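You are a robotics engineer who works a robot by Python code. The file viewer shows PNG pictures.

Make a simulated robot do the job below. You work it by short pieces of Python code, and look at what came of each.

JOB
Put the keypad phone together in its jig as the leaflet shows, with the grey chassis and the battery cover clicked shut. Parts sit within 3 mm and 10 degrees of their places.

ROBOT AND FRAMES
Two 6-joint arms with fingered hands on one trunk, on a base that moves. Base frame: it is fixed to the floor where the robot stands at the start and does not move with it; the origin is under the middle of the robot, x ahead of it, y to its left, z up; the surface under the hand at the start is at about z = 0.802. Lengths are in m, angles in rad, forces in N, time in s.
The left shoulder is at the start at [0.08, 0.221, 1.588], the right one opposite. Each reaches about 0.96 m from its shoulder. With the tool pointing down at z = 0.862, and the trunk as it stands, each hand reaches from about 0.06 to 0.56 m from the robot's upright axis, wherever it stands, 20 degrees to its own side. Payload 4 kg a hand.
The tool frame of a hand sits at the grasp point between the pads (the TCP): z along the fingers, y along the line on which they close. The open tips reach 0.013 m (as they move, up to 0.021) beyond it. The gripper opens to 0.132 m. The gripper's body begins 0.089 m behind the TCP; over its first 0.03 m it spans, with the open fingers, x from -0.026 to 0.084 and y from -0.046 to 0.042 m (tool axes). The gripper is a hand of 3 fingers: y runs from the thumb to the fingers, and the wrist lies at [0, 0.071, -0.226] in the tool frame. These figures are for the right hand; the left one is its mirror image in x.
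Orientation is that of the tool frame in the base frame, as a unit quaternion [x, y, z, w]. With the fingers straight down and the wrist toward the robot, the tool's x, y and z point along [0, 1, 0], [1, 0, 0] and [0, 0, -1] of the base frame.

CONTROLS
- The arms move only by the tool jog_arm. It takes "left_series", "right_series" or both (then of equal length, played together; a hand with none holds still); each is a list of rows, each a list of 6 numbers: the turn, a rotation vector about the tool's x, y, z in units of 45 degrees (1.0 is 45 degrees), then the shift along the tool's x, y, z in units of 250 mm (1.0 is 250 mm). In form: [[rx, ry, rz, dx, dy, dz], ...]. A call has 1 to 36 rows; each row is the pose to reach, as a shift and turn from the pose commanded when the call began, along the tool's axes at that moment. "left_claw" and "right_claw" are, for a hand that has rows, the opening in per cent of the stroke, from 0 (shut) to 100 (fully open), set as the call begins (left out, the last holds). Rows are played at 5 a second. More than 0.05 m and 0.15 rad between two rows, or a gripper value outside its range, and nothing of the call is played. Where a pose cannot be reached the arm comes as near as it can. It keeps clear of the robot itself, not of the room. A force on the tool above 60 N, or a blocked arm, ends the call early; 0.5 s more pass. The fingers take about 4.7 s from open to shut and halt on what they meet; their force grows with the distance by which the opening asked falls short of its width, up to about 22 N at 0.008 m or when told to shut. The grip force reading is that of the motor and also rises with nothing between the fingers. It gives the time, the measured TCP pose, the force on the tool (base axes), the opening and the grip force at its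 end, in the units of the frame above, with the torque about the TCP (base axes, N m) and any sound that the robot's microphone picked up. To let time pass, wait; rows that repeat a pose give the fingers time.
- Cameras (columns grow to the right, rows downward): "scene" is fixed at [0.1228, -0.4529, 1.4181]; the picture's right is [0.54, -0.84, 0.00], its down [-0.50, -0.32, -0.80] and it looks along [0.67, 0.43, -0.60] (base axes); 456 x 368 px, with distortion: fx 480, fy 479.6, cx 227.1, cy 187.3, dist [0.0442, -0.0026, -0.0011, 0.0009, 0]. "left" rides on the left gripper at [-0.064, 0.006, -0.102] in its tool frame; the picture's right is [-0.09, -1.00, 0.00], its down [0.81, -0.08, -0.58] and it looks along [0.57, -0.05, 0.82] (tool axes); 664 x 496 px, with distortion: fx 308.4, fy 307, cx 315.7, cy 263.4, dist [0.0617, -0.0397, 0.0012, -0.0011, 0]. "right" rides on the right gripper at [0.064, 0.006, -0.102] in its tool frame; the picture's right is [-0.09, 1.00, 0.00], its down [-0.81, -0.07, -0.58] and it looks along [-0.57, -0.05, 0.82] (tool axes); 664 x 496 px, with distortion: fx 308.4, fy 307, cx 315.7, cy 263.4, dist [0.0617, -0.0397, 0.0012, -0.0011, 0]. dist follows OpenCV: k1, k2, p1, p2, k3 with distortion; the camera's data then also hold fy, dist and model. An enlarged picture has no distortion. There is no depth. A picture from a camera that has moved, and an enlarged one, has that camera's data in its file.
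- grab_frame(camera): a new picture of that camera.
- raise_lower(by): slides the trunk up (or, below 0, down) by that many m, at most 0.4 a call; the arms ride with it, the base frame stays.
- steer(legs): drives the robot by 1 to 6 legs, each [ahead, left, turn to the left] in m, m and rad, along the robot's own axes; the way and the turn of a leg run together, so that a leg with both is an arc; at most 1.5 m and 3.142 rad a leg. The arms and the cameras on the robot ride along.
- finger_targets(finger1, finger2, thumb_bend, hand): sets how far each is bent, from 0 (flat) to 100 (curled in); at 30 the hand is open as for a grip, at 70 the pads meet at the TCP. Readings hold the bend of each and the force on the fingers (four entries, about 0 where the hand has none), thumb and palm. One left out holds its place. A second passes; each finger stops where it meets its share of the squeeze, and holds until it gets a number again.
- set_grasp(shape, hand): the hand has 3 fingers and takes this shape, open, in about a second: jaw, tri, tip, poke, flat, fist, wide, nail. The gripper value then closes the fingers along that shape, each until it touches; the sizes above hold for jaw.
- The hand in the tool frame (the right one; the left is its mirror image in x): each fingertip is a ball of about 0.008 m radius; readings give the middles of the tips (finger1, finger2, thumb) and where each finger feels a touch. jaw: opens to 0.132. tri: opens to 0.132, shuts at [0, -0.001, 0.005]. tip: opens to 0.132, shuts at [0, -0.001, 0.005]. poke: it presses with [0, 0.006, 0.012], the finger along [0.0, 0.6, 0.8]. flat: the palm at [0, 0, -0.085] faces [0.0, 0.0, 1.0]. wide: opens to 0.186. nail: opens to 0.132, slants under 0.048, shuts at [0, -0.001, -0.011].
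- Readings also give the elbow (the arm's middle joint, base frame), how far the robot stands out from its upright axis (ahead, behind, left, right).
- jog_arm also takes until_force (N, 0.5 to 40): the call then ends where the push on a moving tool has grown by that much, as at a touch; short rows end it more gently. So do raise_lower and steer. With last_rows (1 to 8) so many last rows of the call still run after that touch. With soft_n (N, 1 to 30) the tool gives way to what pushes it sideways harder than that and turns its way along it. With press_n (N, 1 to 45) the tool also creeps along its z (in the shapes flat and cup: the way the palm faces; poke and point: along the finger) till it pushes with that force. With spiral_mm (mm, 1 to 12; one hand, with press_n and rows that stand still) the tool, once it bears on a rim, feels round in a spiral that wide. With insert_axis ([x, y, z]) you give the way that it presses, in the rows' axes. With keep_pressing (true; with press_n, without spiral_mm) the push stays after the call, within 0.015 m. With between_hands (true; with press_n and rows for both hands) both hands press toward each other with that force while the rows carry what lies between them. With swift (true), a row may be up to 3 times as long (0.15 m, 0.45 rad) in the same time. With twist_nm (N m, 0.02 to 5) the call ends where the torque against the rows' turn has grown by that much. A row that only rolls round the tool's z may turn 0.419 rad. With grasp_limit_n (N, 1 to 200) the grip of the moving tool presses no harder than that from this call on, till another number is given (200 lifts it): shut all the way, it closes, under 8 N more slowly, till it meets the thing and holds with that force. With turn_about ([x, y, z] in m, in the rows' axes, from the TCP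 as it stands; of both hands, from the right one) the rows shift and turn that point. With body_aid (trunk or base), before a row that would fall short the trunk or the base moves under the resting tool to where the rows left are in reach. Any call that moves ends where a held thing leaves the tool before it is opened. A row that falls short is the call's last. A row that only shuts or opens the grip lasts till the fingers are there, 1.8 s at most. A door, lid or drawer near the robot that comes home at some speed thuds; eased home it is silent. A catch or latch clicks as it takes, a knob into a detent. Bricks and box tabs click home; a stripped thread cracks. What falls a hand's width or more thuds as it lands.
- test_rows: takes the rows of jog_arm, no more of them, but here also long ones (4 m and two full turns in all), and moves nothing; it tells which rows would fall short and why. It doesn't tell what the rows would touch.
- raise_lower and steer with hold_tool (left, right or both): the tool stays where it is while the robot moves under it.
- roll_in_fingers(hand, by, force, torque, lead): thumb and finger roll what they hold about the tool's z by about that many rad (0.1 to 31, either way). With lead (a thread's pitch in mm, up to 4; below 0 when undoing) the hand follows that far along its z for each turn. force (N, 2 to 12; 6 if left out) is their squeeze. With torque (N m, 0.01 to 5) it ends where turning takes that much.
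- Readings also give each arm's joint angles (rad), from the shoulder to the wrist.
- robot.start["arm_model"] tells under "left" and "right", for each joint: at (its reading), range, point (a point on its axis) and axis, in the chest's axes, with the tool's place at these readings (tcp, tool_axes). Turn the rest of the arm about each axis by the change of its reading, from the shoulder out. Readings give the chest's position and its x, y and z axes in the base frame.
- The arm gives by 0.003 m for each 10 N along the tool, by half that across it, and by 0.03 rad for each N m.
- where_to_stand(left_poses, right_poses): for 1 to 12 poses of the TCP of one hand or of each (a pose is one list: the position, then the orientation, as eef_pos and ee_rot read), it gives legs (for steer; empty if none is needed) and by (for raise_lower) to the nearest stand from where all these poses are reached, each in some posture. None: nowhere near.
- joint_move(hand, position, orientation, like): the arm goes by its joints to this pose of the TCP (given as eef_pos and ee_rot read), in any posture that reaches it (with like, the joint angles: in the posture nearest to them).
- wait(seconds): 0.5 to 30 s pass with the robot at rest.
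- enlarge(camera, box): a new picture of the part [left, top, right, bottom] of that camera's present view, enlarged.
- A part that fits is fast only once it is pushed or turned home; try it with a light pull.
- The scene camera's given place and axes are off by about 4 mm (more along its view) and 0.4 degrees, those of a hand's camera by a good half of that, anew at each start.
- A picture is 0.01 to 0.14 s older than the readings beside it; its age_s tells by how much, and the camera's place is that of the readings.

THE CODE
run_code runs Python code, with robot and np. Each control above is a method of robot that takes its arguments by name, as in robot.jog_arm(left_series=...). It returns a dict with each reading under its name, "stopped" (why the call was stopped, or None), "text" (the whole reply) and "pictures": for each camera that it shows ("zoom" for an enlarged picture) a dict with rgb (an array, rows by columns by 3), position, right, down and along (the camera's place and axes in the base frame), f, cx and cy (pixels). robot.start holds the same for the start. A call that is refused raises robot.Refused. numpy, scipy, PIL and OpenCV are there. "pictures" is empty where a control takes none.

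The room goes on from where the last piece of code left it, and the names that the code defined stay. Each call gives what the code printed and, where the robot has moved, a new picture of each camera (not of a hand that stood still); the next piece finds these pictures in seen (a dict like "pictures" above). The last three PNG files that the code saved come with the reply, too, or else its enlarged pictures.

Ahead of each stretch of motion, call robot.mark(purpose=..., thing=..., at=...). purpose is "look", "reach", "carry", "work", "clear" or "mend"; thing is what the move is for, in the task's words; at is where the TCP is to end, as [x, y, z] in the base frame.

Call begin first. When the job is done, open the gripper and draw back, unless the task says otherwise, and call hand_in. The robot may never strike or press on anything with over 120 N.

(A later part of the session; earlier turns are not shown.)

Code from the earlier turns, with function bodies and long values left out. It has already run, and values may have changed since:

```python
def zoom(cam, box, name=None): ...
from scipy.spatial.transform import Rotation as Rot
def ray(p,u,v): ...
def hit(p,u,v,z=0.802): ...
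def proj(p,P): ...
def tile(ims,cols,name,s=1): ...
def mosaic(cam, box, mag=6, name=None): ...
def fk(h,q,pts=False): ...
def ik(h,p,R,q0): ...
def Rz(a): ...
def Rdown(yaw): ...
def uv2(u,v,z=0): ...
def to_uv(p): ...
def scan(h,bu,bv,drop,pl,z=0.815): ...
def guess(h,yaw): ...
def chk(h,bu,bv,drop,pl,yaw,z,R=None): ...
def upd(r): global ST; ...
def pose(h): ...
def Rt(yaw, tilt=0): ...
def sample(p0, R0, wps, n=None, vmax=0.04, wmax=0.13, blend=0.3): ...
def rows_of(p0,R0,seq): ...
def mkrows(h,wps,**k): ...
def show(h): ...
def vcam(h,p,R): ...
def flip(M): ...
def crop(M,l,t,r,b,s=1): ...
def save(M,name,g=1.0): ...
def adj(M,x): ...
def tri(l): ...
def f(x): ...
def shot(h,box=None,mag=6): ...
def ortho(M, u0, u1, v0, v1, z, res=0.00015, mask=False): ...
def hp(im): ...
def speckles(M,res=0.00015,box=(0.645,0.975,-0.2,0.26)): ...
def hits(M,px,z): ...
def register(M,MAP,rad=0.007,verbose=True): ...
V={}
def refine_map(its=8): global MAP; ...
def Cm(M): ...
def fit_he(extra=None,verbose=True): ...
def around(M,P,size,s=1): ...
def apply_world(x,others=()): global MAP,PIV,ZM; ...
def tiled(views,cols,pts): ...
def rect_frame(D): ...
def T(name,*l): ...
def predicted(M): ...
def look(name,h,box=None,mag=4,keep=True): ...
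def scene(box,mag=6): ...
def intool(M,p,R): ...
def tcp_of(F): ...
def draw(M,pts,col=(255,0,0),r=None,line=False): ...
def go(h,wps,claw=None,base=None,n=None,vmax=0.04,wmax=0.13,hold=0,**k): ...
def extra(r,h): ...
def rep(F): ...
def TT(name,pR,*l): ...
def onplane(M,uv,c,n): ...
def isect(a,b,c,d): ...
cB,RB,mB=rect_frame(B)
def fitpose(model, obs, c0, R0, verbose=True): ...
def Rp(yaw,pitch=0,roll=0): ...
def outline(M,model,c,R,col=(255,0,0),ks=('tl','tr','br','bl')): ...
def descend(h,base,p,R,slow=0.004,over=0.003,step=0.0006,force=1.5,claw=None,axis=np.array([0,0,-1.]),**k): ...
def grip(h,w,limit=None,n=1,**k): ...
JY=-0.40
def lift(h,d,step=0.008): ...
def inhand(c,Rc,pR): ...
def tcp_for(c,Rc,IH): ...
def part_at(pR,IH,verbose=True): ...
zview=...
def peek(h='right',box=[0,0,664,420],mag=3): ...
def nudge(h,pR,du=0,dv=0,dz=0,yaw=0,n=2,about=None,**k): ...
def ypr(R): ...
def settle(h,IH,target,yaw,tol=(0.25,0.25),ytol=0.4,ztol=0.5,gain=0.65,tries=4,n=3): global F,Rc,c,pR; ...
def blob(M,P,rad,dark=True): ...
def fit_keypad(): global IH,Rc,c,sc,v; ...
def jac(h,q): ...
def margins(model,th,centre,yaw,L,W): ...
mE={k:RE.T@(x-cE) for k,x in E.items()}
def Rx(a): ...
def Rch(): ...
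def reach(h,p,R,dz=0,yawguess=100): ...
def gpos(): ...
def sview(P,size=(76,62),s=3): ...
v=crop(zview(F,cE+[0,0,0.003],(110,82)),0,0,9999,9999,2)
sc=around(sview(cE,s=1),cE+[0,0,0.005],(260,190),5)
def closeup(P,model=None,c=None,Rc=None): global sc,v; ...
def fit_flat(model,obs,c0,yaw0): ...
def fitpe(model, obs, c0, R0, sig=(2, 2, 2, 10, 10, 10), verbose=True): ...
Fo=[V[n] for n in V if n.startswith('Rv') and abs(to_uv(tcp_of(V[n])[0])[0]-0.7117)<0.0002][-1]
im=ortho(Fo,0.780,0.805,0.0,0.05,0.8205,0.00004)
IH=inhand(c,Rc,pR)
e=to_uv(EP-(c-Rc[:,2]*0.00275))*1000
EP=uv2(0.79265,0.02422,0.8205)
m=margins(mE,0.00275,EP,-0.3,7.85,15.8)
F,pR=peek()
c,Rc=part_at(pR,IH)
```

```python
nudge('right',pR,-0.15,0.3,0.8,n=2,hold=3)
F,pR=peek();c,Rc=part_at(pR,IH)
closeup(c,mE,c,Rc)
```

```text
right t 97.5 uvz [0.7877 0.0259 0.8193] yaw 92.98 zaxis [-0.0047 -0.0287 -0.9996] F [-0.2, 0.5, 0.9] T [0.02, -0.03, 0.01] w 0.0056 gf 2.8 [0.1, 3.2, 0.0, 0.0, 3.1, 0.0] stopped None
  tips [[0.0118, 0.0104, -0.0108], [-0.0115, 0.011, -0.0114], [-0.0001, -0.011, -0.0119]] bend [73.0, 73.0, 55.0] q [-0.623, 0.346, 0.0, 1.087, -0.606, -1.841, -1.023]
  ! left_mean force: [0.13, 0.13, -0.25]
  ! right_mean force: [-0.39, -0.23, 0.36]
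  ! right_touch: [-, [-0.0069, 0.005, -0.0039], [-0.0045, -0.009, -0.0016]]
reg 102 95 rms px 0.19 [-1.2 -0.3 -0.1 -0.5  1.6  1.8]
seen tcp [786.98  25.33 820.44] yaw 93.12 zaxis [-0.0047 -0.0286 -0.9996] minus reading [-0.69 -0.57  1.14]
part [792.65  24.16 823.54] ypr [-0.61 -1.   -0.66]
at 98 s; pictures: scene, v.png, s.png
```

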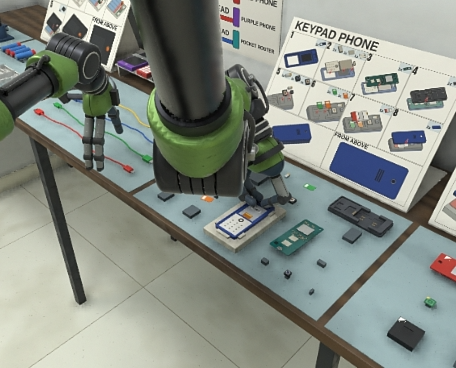

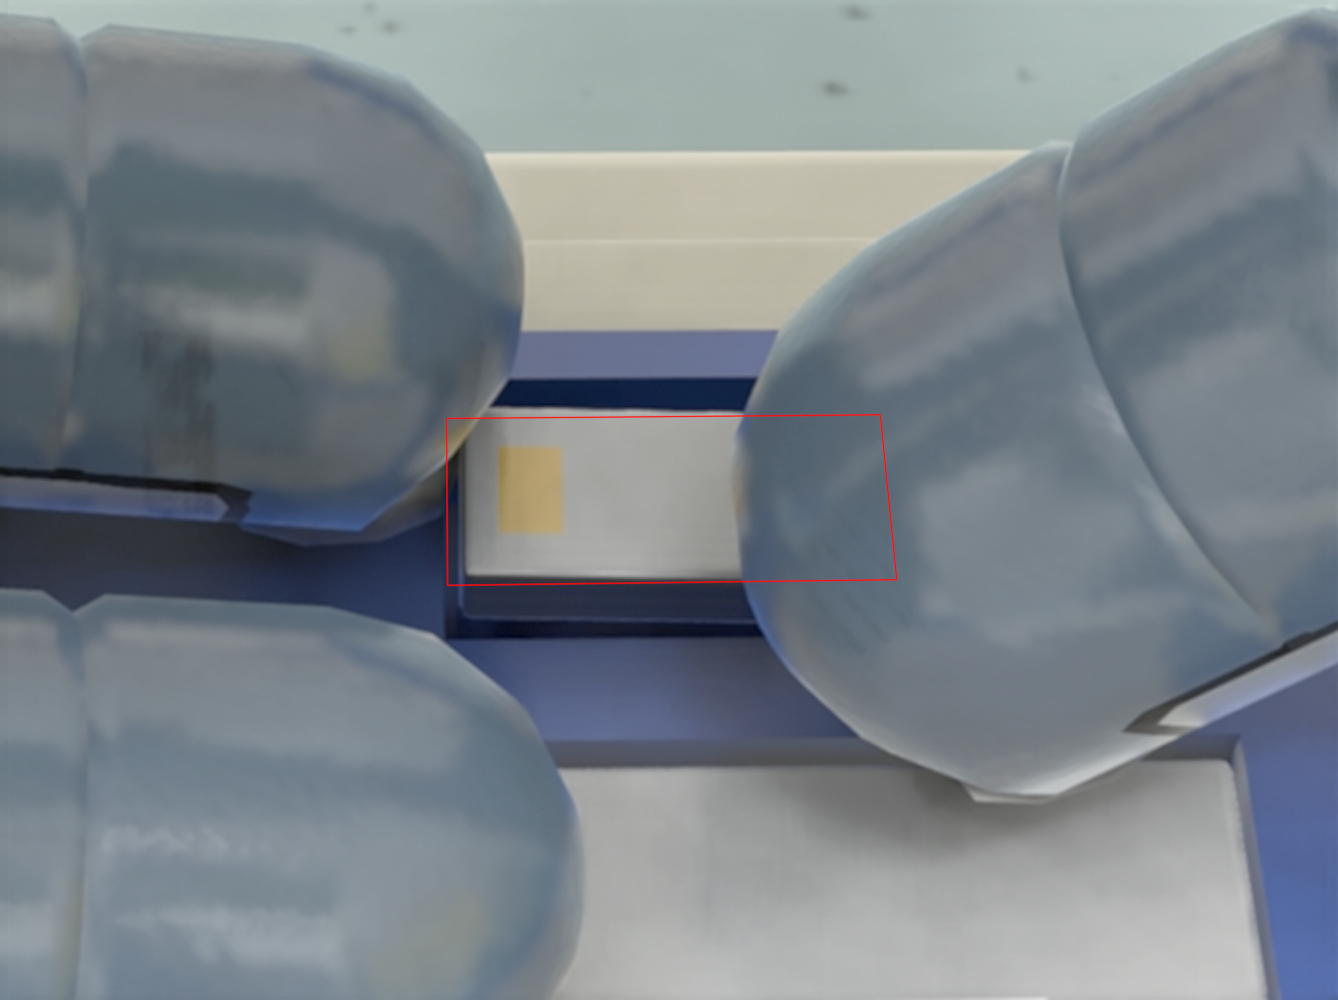

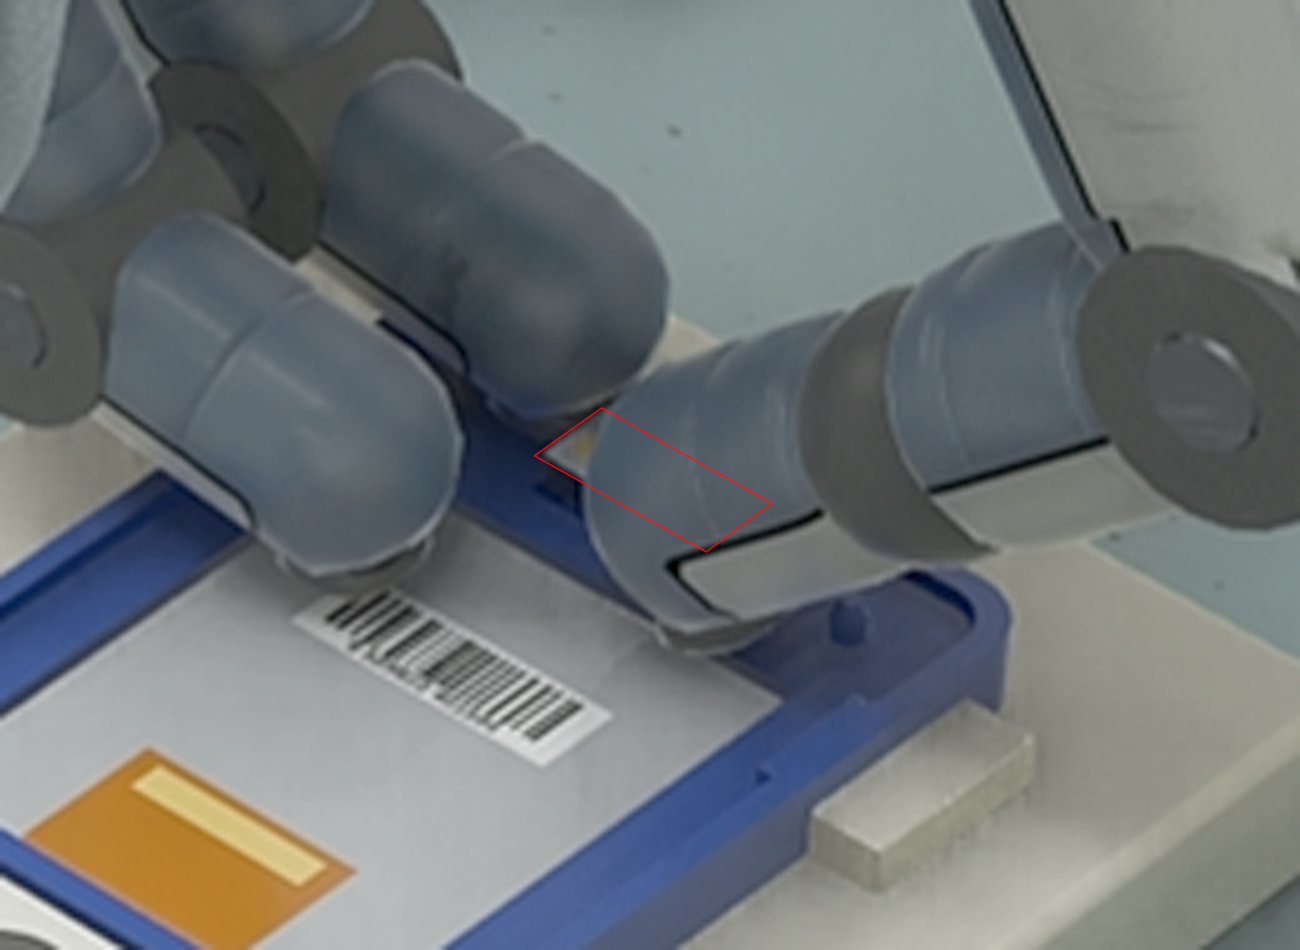

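```python
robot.mark(purpose='clear',thing='earpiece',at=(pR[0]+[0,0,0.02]).tolist())
grip('right',0.0100,n=3);F,pR=peek()
closeup(c)
Sb=scene([255,205,340,270]);Zb=zview(F,cB,(190,260),4)
tile([outline(crop(Sb,0,0,999,999,2),mB,cB,RB)['rgb'],outline(Zb,mB,cB,RB)['rgb']],2,'s.png')
```

```text
right t 98.7 uvz [0.7877 0.026  0.8193] yaw 92.98 zaxis [-0.0047 -0.0287 -0.9996] F [0.4, 0.1, 0.1] T [0.03, -0.01, -0.03] w 0.0094 gf 0.0 [0.1, 0.3, 0.1, 0.0, 0.0, 0.0] stopped None
  tips [[0.0119, 0.0125, -0.0105], [-0.013, 0.0122, -0.0107], [-0.0007, -0.0143, -0.0118]] bend [73.0, 73.0, 54.0] q [-0.623, 0.347, 0.0, 1.086, -0.606, -1.841, -1.023]
  ! left_mean force: [0.13, 0.06, -0.28]
  ! right_mean force: [-0.05, -0.14, 0.17]
reg 104 98 rms px 0.31 [-1.2 -0.3 -0.1 -0.6  1.5  1.7]
seen tcp [787.12  25.42 820.44] yaw 93.13 zaxis [-0.0047 -0.0286 -0.9996] minus reading [-0.62 -0.59  1.14]
at 99 s; pictures: scene, right, v.png
```

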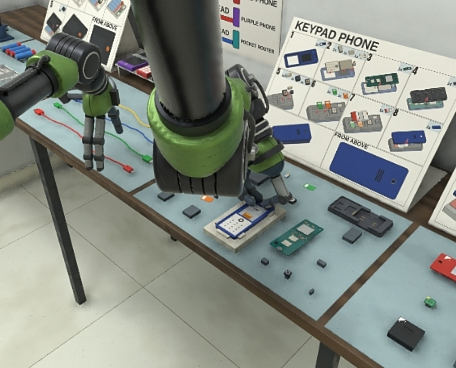

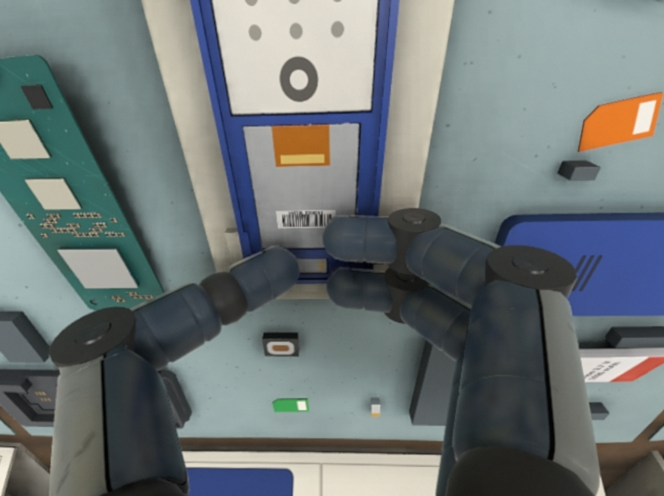

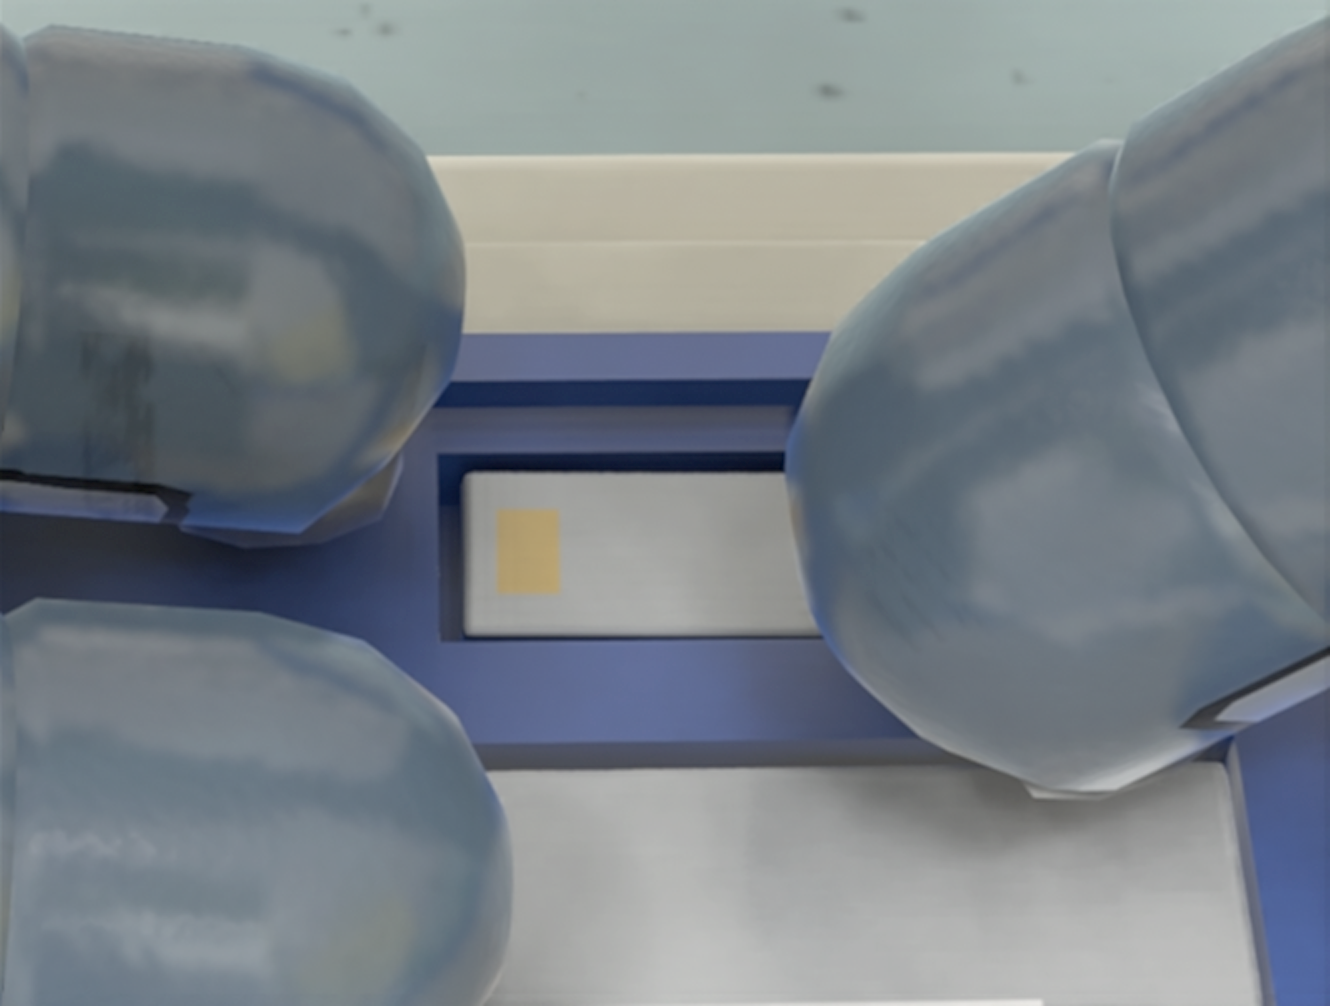

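```python
Rg=RB@Rdown(90)@Rx(1.5);gp=np.array([0.0007,-0.0018,-0.0033])
pg=cB-Rg@gp;print(to_uv(pg)*1000)
p,R=pR
wps=[(p+[0,0,0.014],R,0.007),(np.r_[pg[:2],0.835]+uv2(0.002,0.008),Rg),(pg+RB[:,2]*0.013,Rg,0.008)]
t=robot.test_rows(right_series=rows_of(p,R,sample(p,R,wps+[(pg,Rg)],vmax=0.02)))['text'];print(t)
if 'fall short' not in t:
    robot.mark(purpose='reach',thing='circuit board',at=pg.tolist())
    go('right',wps,base=pR,vmax=0.02,claw=0.041,hold=1)
    F,pR=peek()
    v=around(F,cB-uv2(0.012,0),(1000,1000),1.2);save(outline(v,mB,cB,RB),'v.png')
    sc=sview(uv2(0.742,0.024,0.82),(76,62),3);save(sc,'s.png',0.7)
```

```text
[775.7749 -72.0902 805.4454]
every row is in reach
right fingertips at the last pose, as now bent (base frame): [[0.743, -0.195, 0.816], [0.766, -0.199, 0.814], [0.75, -0.222, 0.817]]
right t 101.8 uvz [ 0.7781 -0.0745  0.8175] yaw 89.69 zaxis [-0.0982 -0.0245 -0.9949] F [0.3, 0.7, 0.3] T [0.01, -0.02, 0.02] w 0.0412 gf 0.0 [0.1, 0.0, 0.0, 0.0, 0.0, 0.1] stopped None
  tips [[0.0114, 0.0282, -0.0111], [-0.0124, 0.0297, -0.0107], [0.0003, -0.0306, -0.0127]] bend [62.0, 61.0, 48.0] q [-0.428, 0.225, 0.0, 1.25, -0.627, -1.857, -1.211]
reg 107 86 rms px 0.17 [-0.1 -1.4  1.8 -1.2  0.7  1.8]
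seen tcp [777.95 -73.42 817.98] yaw 89.74 zaxis [-0.0952 -0.0246 -0.9952] minus reading [-0.14  1.07  0.48]
at 102 s; pictures: scene, right, v.png, s.png
```

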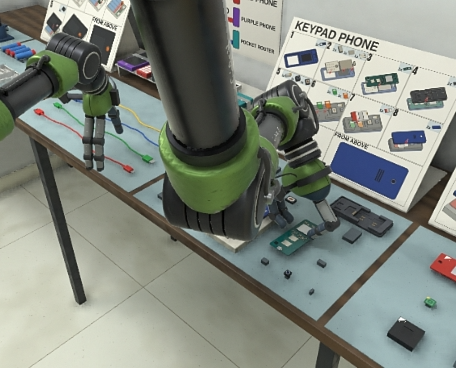

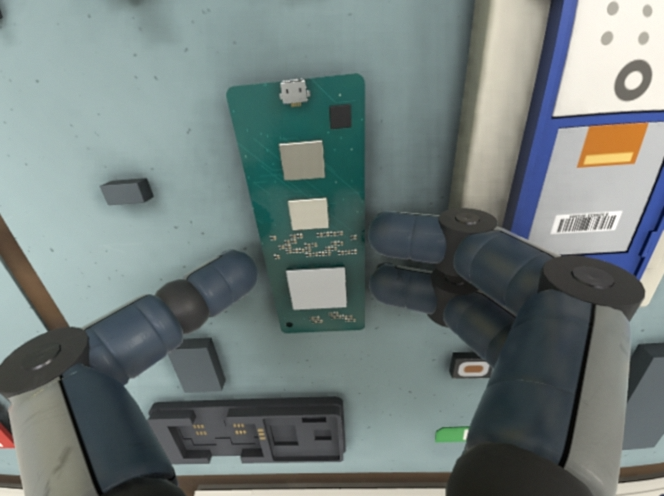

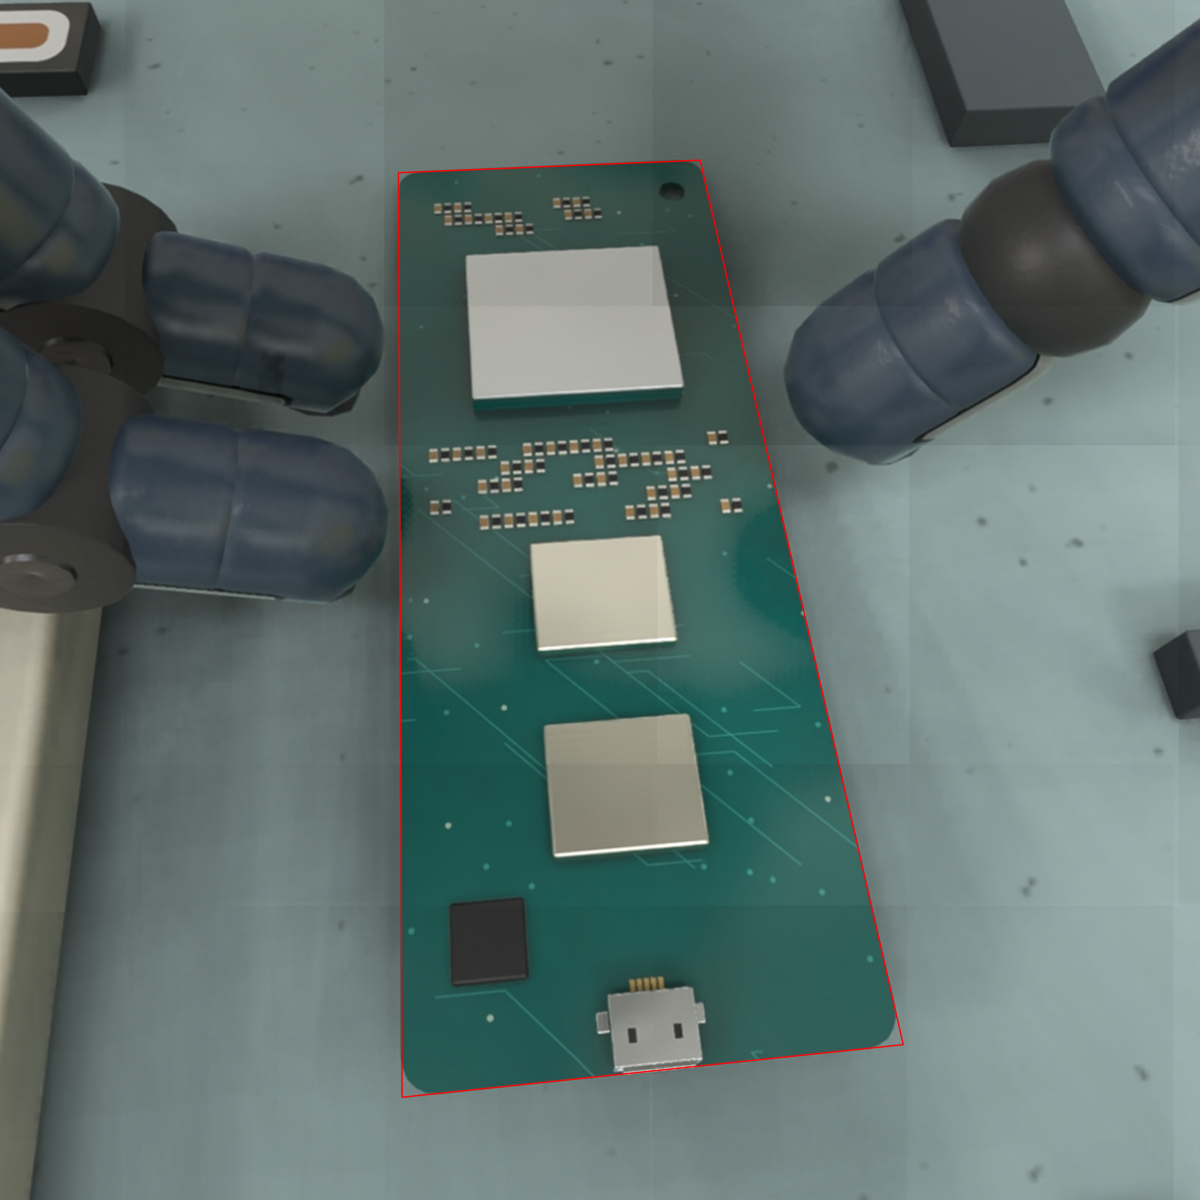

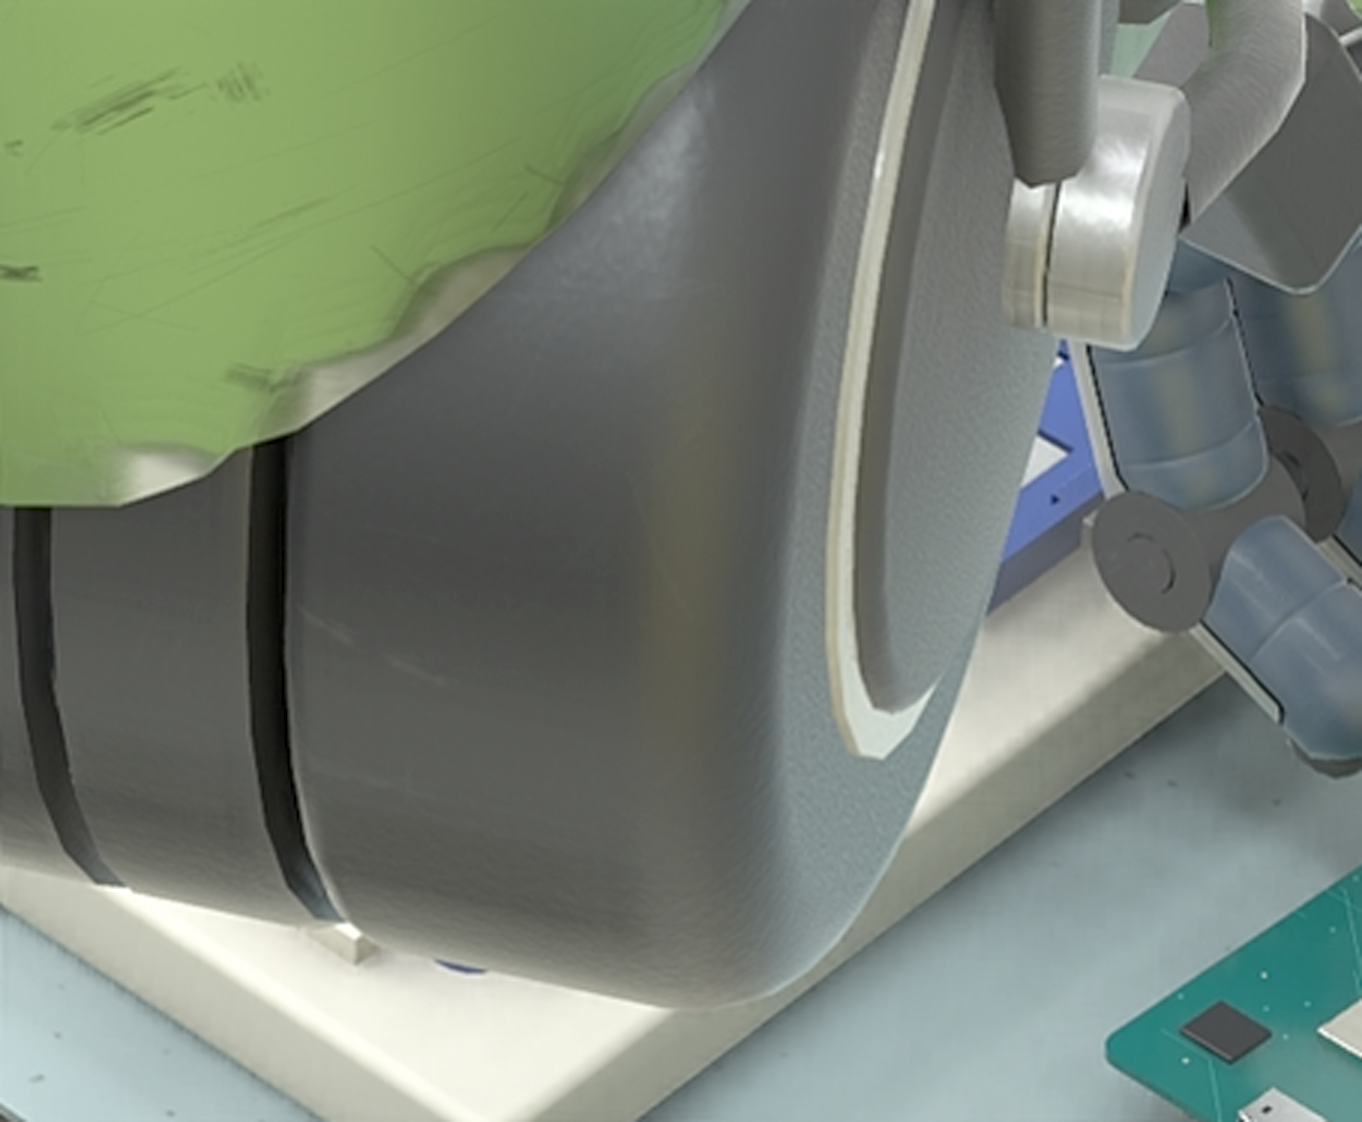

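```python
def blend(pR,exp,k=0.5): return (pR[0]*(1-k)+exp[0]*k,pR[1]@Rot.from_rotvec(k*Rot.from_matrix(pR[1].T@exp[1]).as_rotvec()).as_matrix())
go('right',[(pg,Rg)],base=blend(pR,wps[-1][:2],0.4),n=5,hold=2)
F,pR=peek();print('part in tool',pR[1].T@(cB-pR[0])*1000,'edges',[(pR[1].T@(cB+RB@[a,b,0]-pR[0])*1000).round(1) for a,b in((-.012,.022),(.012,.022),(0,-.022))])
e=(pR[1].T@(cB-pR[0])-gp)*1000
if abs(e[2])<0.55 and abs(e[1])<1.5:
    grip('right',0.0,5,n=7);F,pR=peek()
v=around(F,cB-uv2(0.012,0),(1000,1000),1.2);save(outline(v,mB,cB,RB),'v.png')
sc=sview(cB);save(outline(sc,mB,cB,RB),'s.png',0.7)
```

```text
right t 103.7 uvz [ 0.776  -0.0731  0.8055] yaw 89.46 zaxis [-0.0984 -0.0223 -0.9949] F [0.4, -1.5, 1.3] T [0.1, -0.03, -0.05] w 0.0412 gf 0.0 [0.1, 2.0, 0.0, 0.1, 0.1, 0.0] stopped None
  tips [[0.0114, 0.0282, -0.0111], [-0.0122, 0.028, -0.0109], [0.0003, -0.0306, -0.0127]] bend [62.0, 62.0, 48.0] q [-0.431, 0.232, 0.0, 1.206, -0.616, -1.833, -1.187]
  ! left_mean force: [-0.08, -0.03, 0.18]
  ! right_mean force: [0.03, -0.77, 1.62]
  ! right_touch: [-, [-0.0121, 0.0536, -0.0137], -]
reg 99 80 rms px 0.18 [-0.5 -0.2 -0.3 -1.   0.4  0.4]
seen tcp [775.9  -71.99 806.65] yaw 89.66 zaxis [-0.0994 -0.0225 -0.9948] minus reading [-0.12  1.15  1.15]
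part in tool [ 0.6902 -1.8694 -2.0948] edges [array([12.7, 20.1, -2.7]), array([-11.3,  20.1,  -2.6]), array([  0.7, -23.9,  -1.6])]
at 104 s; pictures: scene, right, v.png, s.png
```

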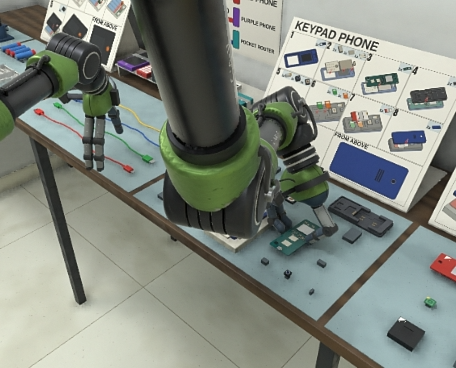

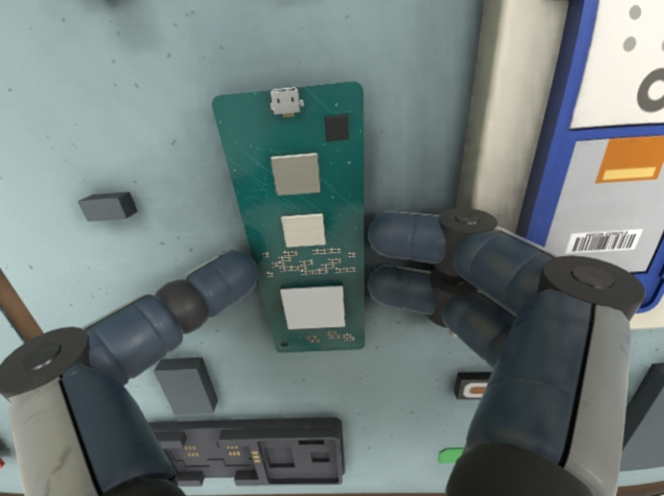

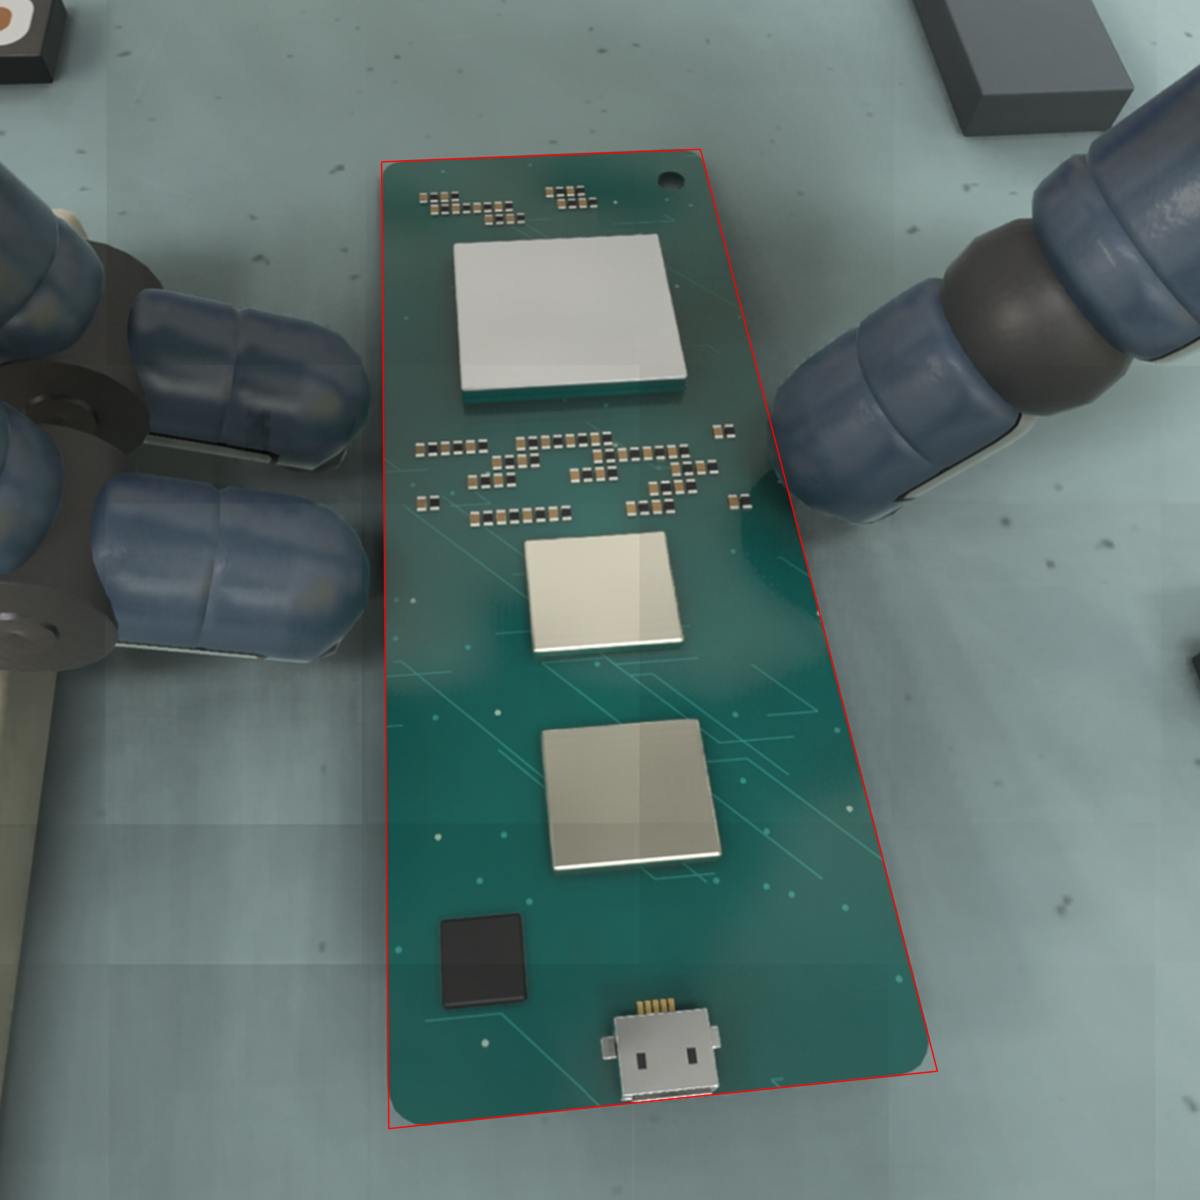

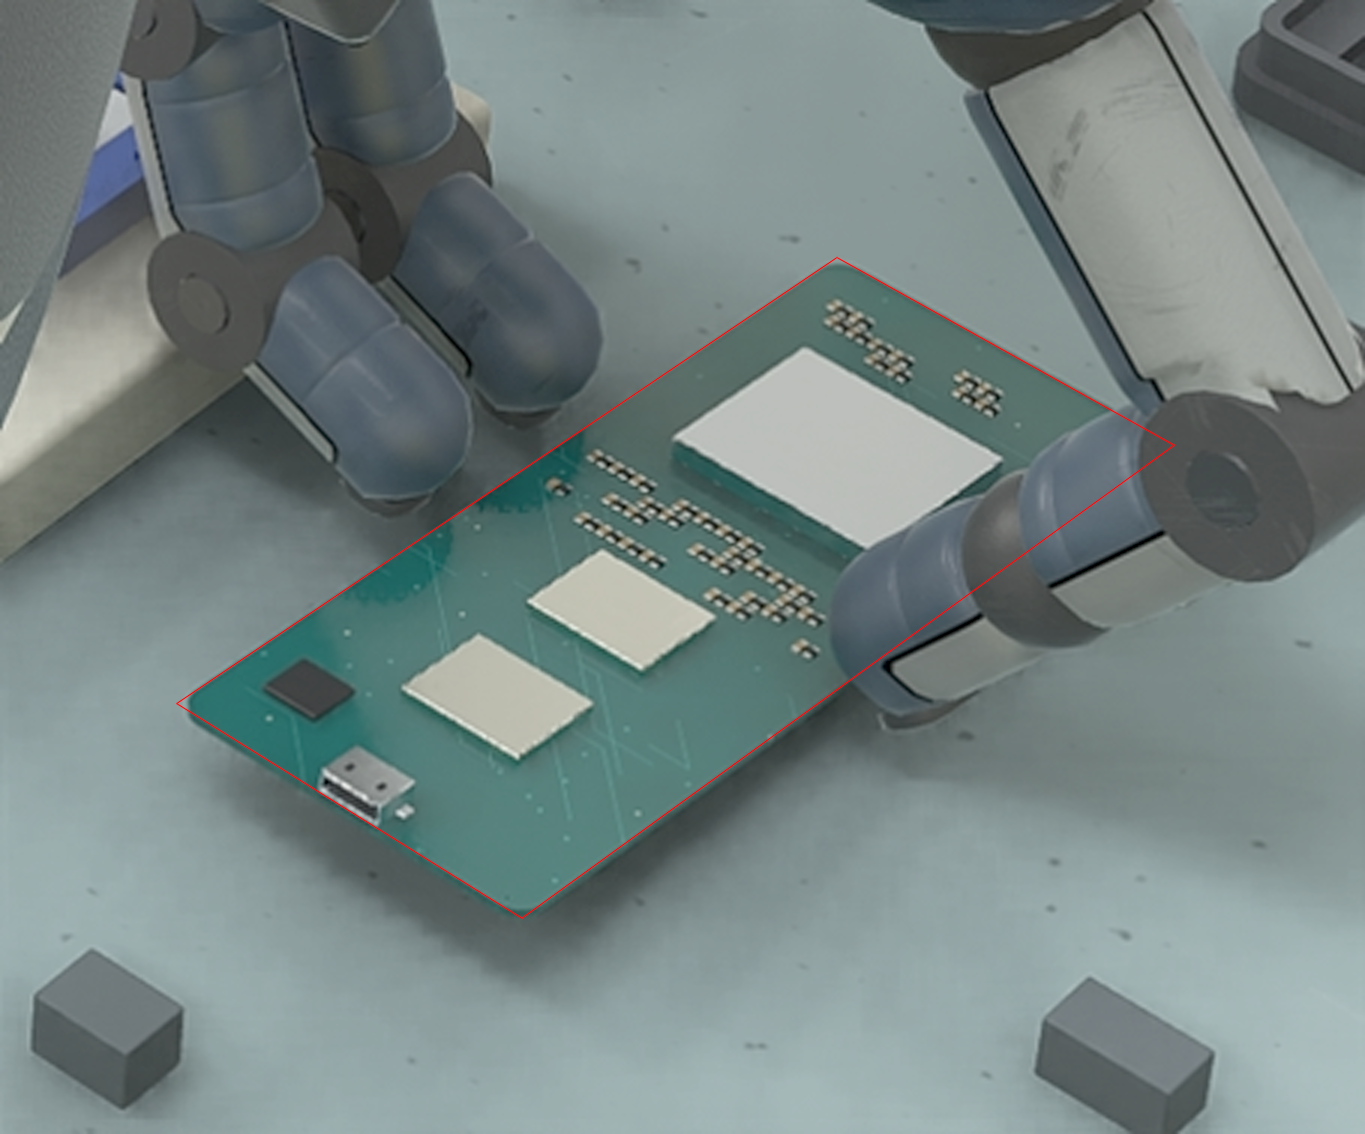

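```python
names=['upd','pose','show','extra','Rp','Rt','ypr','go','descend','grip','lift','nudge','blend','reach','peek','look','shot','scene','sview','zview','around','crop','closeup','ortho','save','tile','tiled','draw','outline','pocket','hit','onplane','proj','tri','T','TT','rect_frame','fitpose','fit_flat','fitpe','blob','inhand','tcp_for','part_at','margins','intool','tcp_of','uv2','to_uv']
F,pR=peek('right')
save(F,'f.png',0.7)
sc=sview(cB,size=(110,90),s=2);save(sc,'s.png',0.7)
show('right')
print({k:(np.array(x)*1000).round(2).tolist() for k,x in mB.items()})
print(inhand(cB,RB,pR))
```

```text
reg 106 79 rms px 0.17 [-0.5 -0.2 -0.3 -1.   0.4  0.4]
seen tcp [775.9  -71.99 806.65] yaw 89.66 zaxis [-0.0995 -0.0225 -0.9948] minus reading [-0.12  1.15  1.15]
right t 103.7 uvz [ 0.776  -0.0731  0.8055] yaw 89.46 zaxis [-0.0984 -0.0223 -0.9949] F [0.4, -1.5, 1.3] T [0.1, -0.03, -0.05] w 0.0412 gf 0.0 [0.1, 2.0, 0.0, 0.1, 0.1, 0.0] stopped None
{'s1': [37.94, 12.99, 2.47], 's2': [37.77, -12.96, 2.6], 's3': [13.96, -12.89, 2.67], 's4': [14.51, 12.97, 2.13], 'a1': [-5.52, 7.34, 1.18], 'a2': [-5.59, -7.48, 1.28], 'a3': [-18.37, -7.62, 1.05], 'a4': [-18.47, 7.29, 1.23], 'b1': [-26.58, 7.33, 1.32], 'b2': [-26.49, -7.42, 1.17], 'b3': [-39.42, -7.62, 1.29], 'b4': [-39.23, 7.3, 1.09], 'v1': [-52.0, 14.1, -0.02], 'v2': [-35.11, 17.34, -0.03], 'v3': [-35.77, -20.04, 0.07], 'v4': [-11.06, 19.02, 0.04], 'v5': [0.84, -21.32, -0.11], 'v6': [47.34, -8.75, -0.11], 'v7': [-23.8, 11.29, 0.03], 'hole': [50.77, -16.9, 0.13], 'u1': [-54.76, 1.96, 2.66], 'u2': [-54.84, -2.03, 2.83], 'tl': [57.32, 22.1, -0.0], 'tr': [57.24, -21.99, -0.0], 'bl': [-57.27, 21.81, 0.0], 'br': [-57.28, -21.93, -0.0]}
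(array([ 0.0007, -0.0019, -0.0021]), array([[-1.    , -0.0004, -0.0032],
       [-0.0004,  0.9997, -0.0241],
       [ 0.0032, -0.0241, -0.9997]]))
at 104 s; pictures: s.png
```

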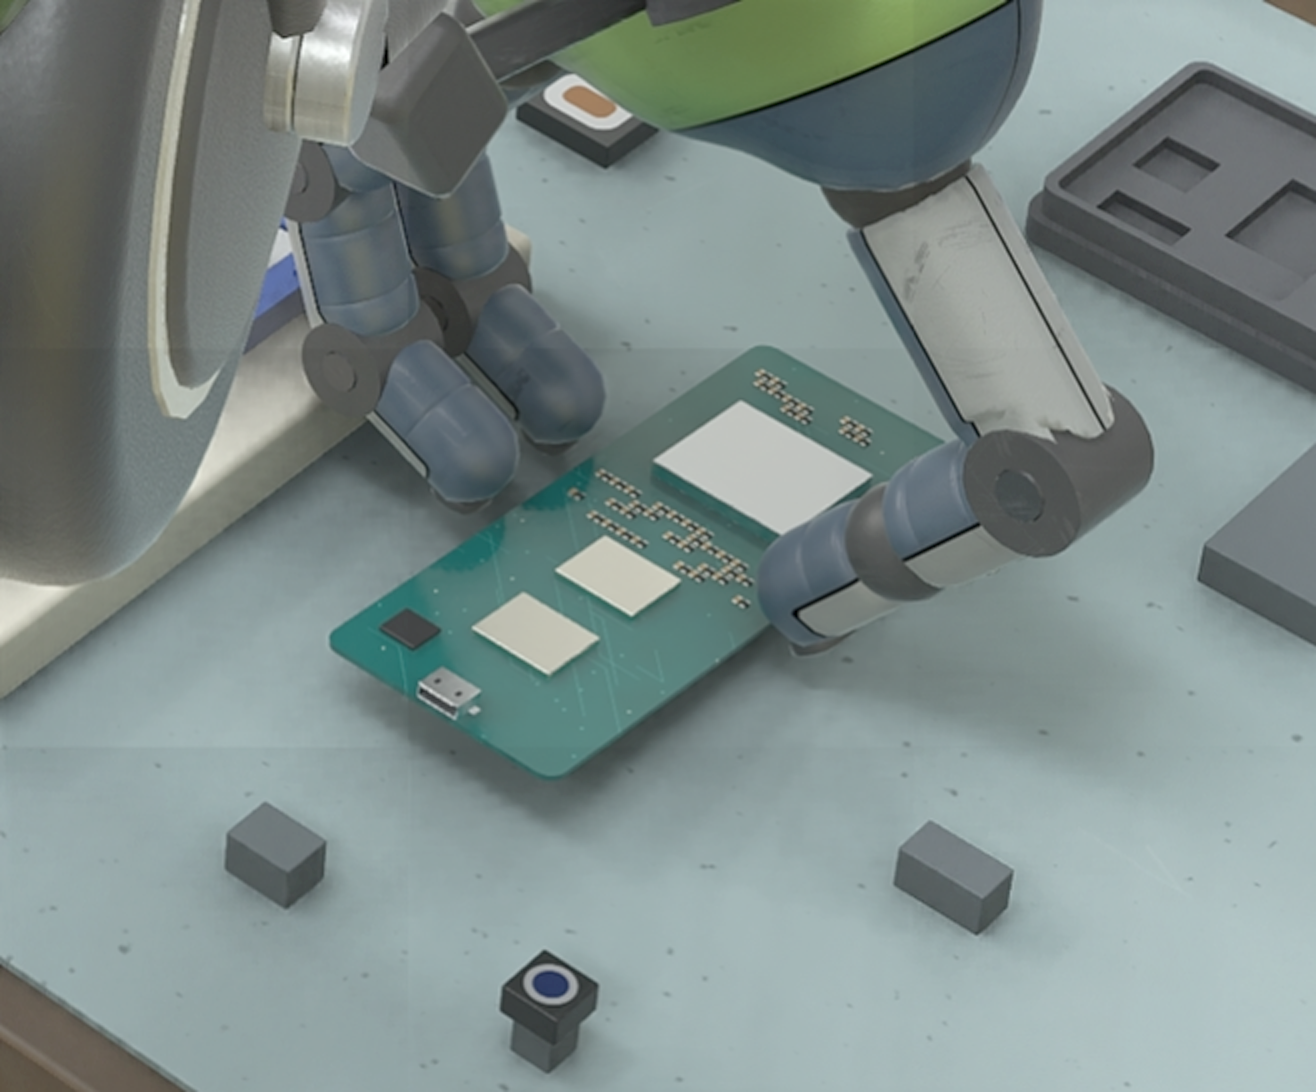

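```python
v=zview(F,pR[0],(260,130),mag=5);save(v,'v.png',0.7)
```

```text
at 104 s; pictures: v.png
```

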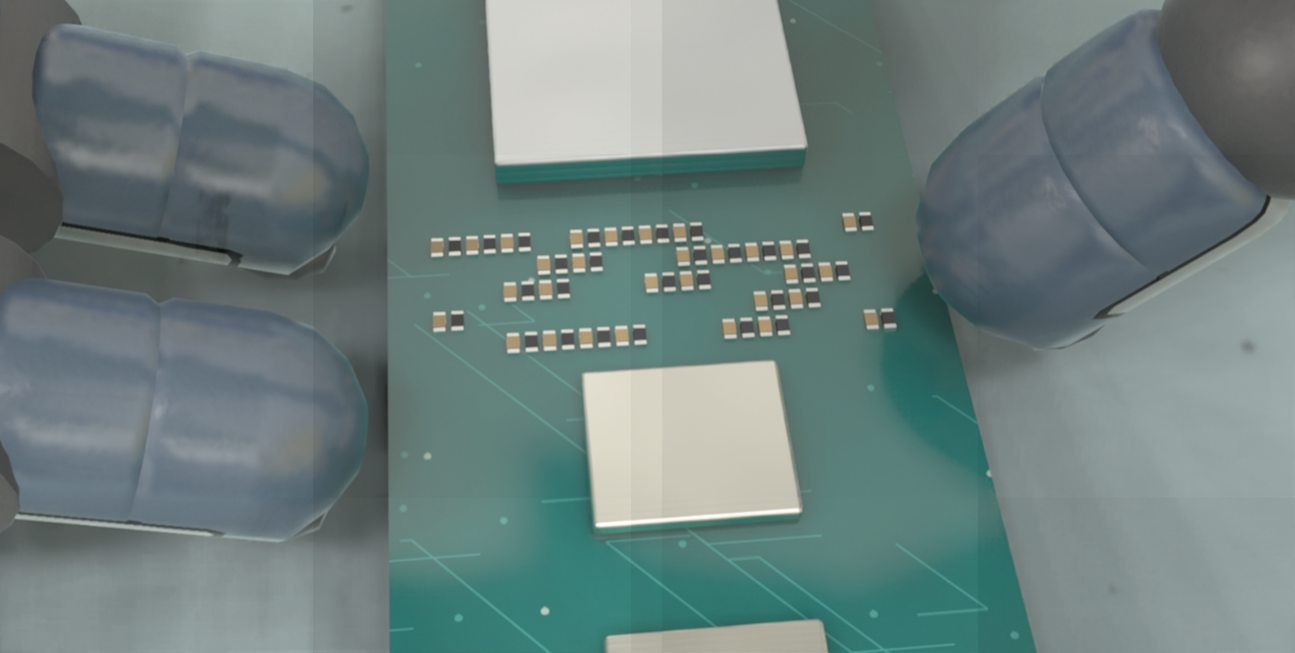

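```python
robot.mark(purpose='reach',thing='circuit board',at=[float(x) for x in pg])
r=grip('right',0.036,5,n=3)
F,pR=peek('right')
print(inhand(cB,RB,pR))
v=zview(F,pR[0],(260,130),mag=5);save(outline(v,mB,cB,RB),'v.png',0.7)
sc=sview(cB,size=(70,56),s=3);save(outline(sc,mB,cB,RB),'s.png',0.7)
```

```text
right t 104.7 uvz [ 0.7743 -0.0723  0.8052] yaw 89.58 zaxis [-0.1023 -0.0227 -0.9945] F [0.3, 0.8, 0.5] T [0.02, -0.03, 0.01] w 0.0354 gf 0.1 [0.0, 0.0, 0.0, 0.1, 0.3, 0.0] stopped None
  tips [[0.0123, 0.025, -0.0122], [-0.0117, 0.0259, -0.0112], [-0.0001, -0.0272, -0.0122]] bend [64.0, 64.0, 48.0] q [-0.433, 0.232, 0.0, 1.204, -0.616, -1.831, -1.185]
  ! left_mean force: [0.1, -0.18, -0.06]
  ! right_mean force: [0.3, -0.47, 0.78]
  ! right_touch: [-, -, [-0.0004, -0.0243, -0.0024]]
reg 93 75 rms px 0.16 [-0.1 -1.5 -0.2 -0.8  0.8 -0.4]
seen tcp [775.55 -71.97 805.92] yaw 89.69 zaxis [-0.0999 -0.0242 -0.9947] minus reading [1.21 0.35 0.72]
(array([ 0.0004, -0.0019, -0.0029]), array([[-1.    , -0.0008, -0.0027],
       [-0.0008,  0.9997, -0.0258],
       [ 0.0027, -0.0258, -0.9997]]))
at 105 s; pictures: scene, right, v.png, s.png
```

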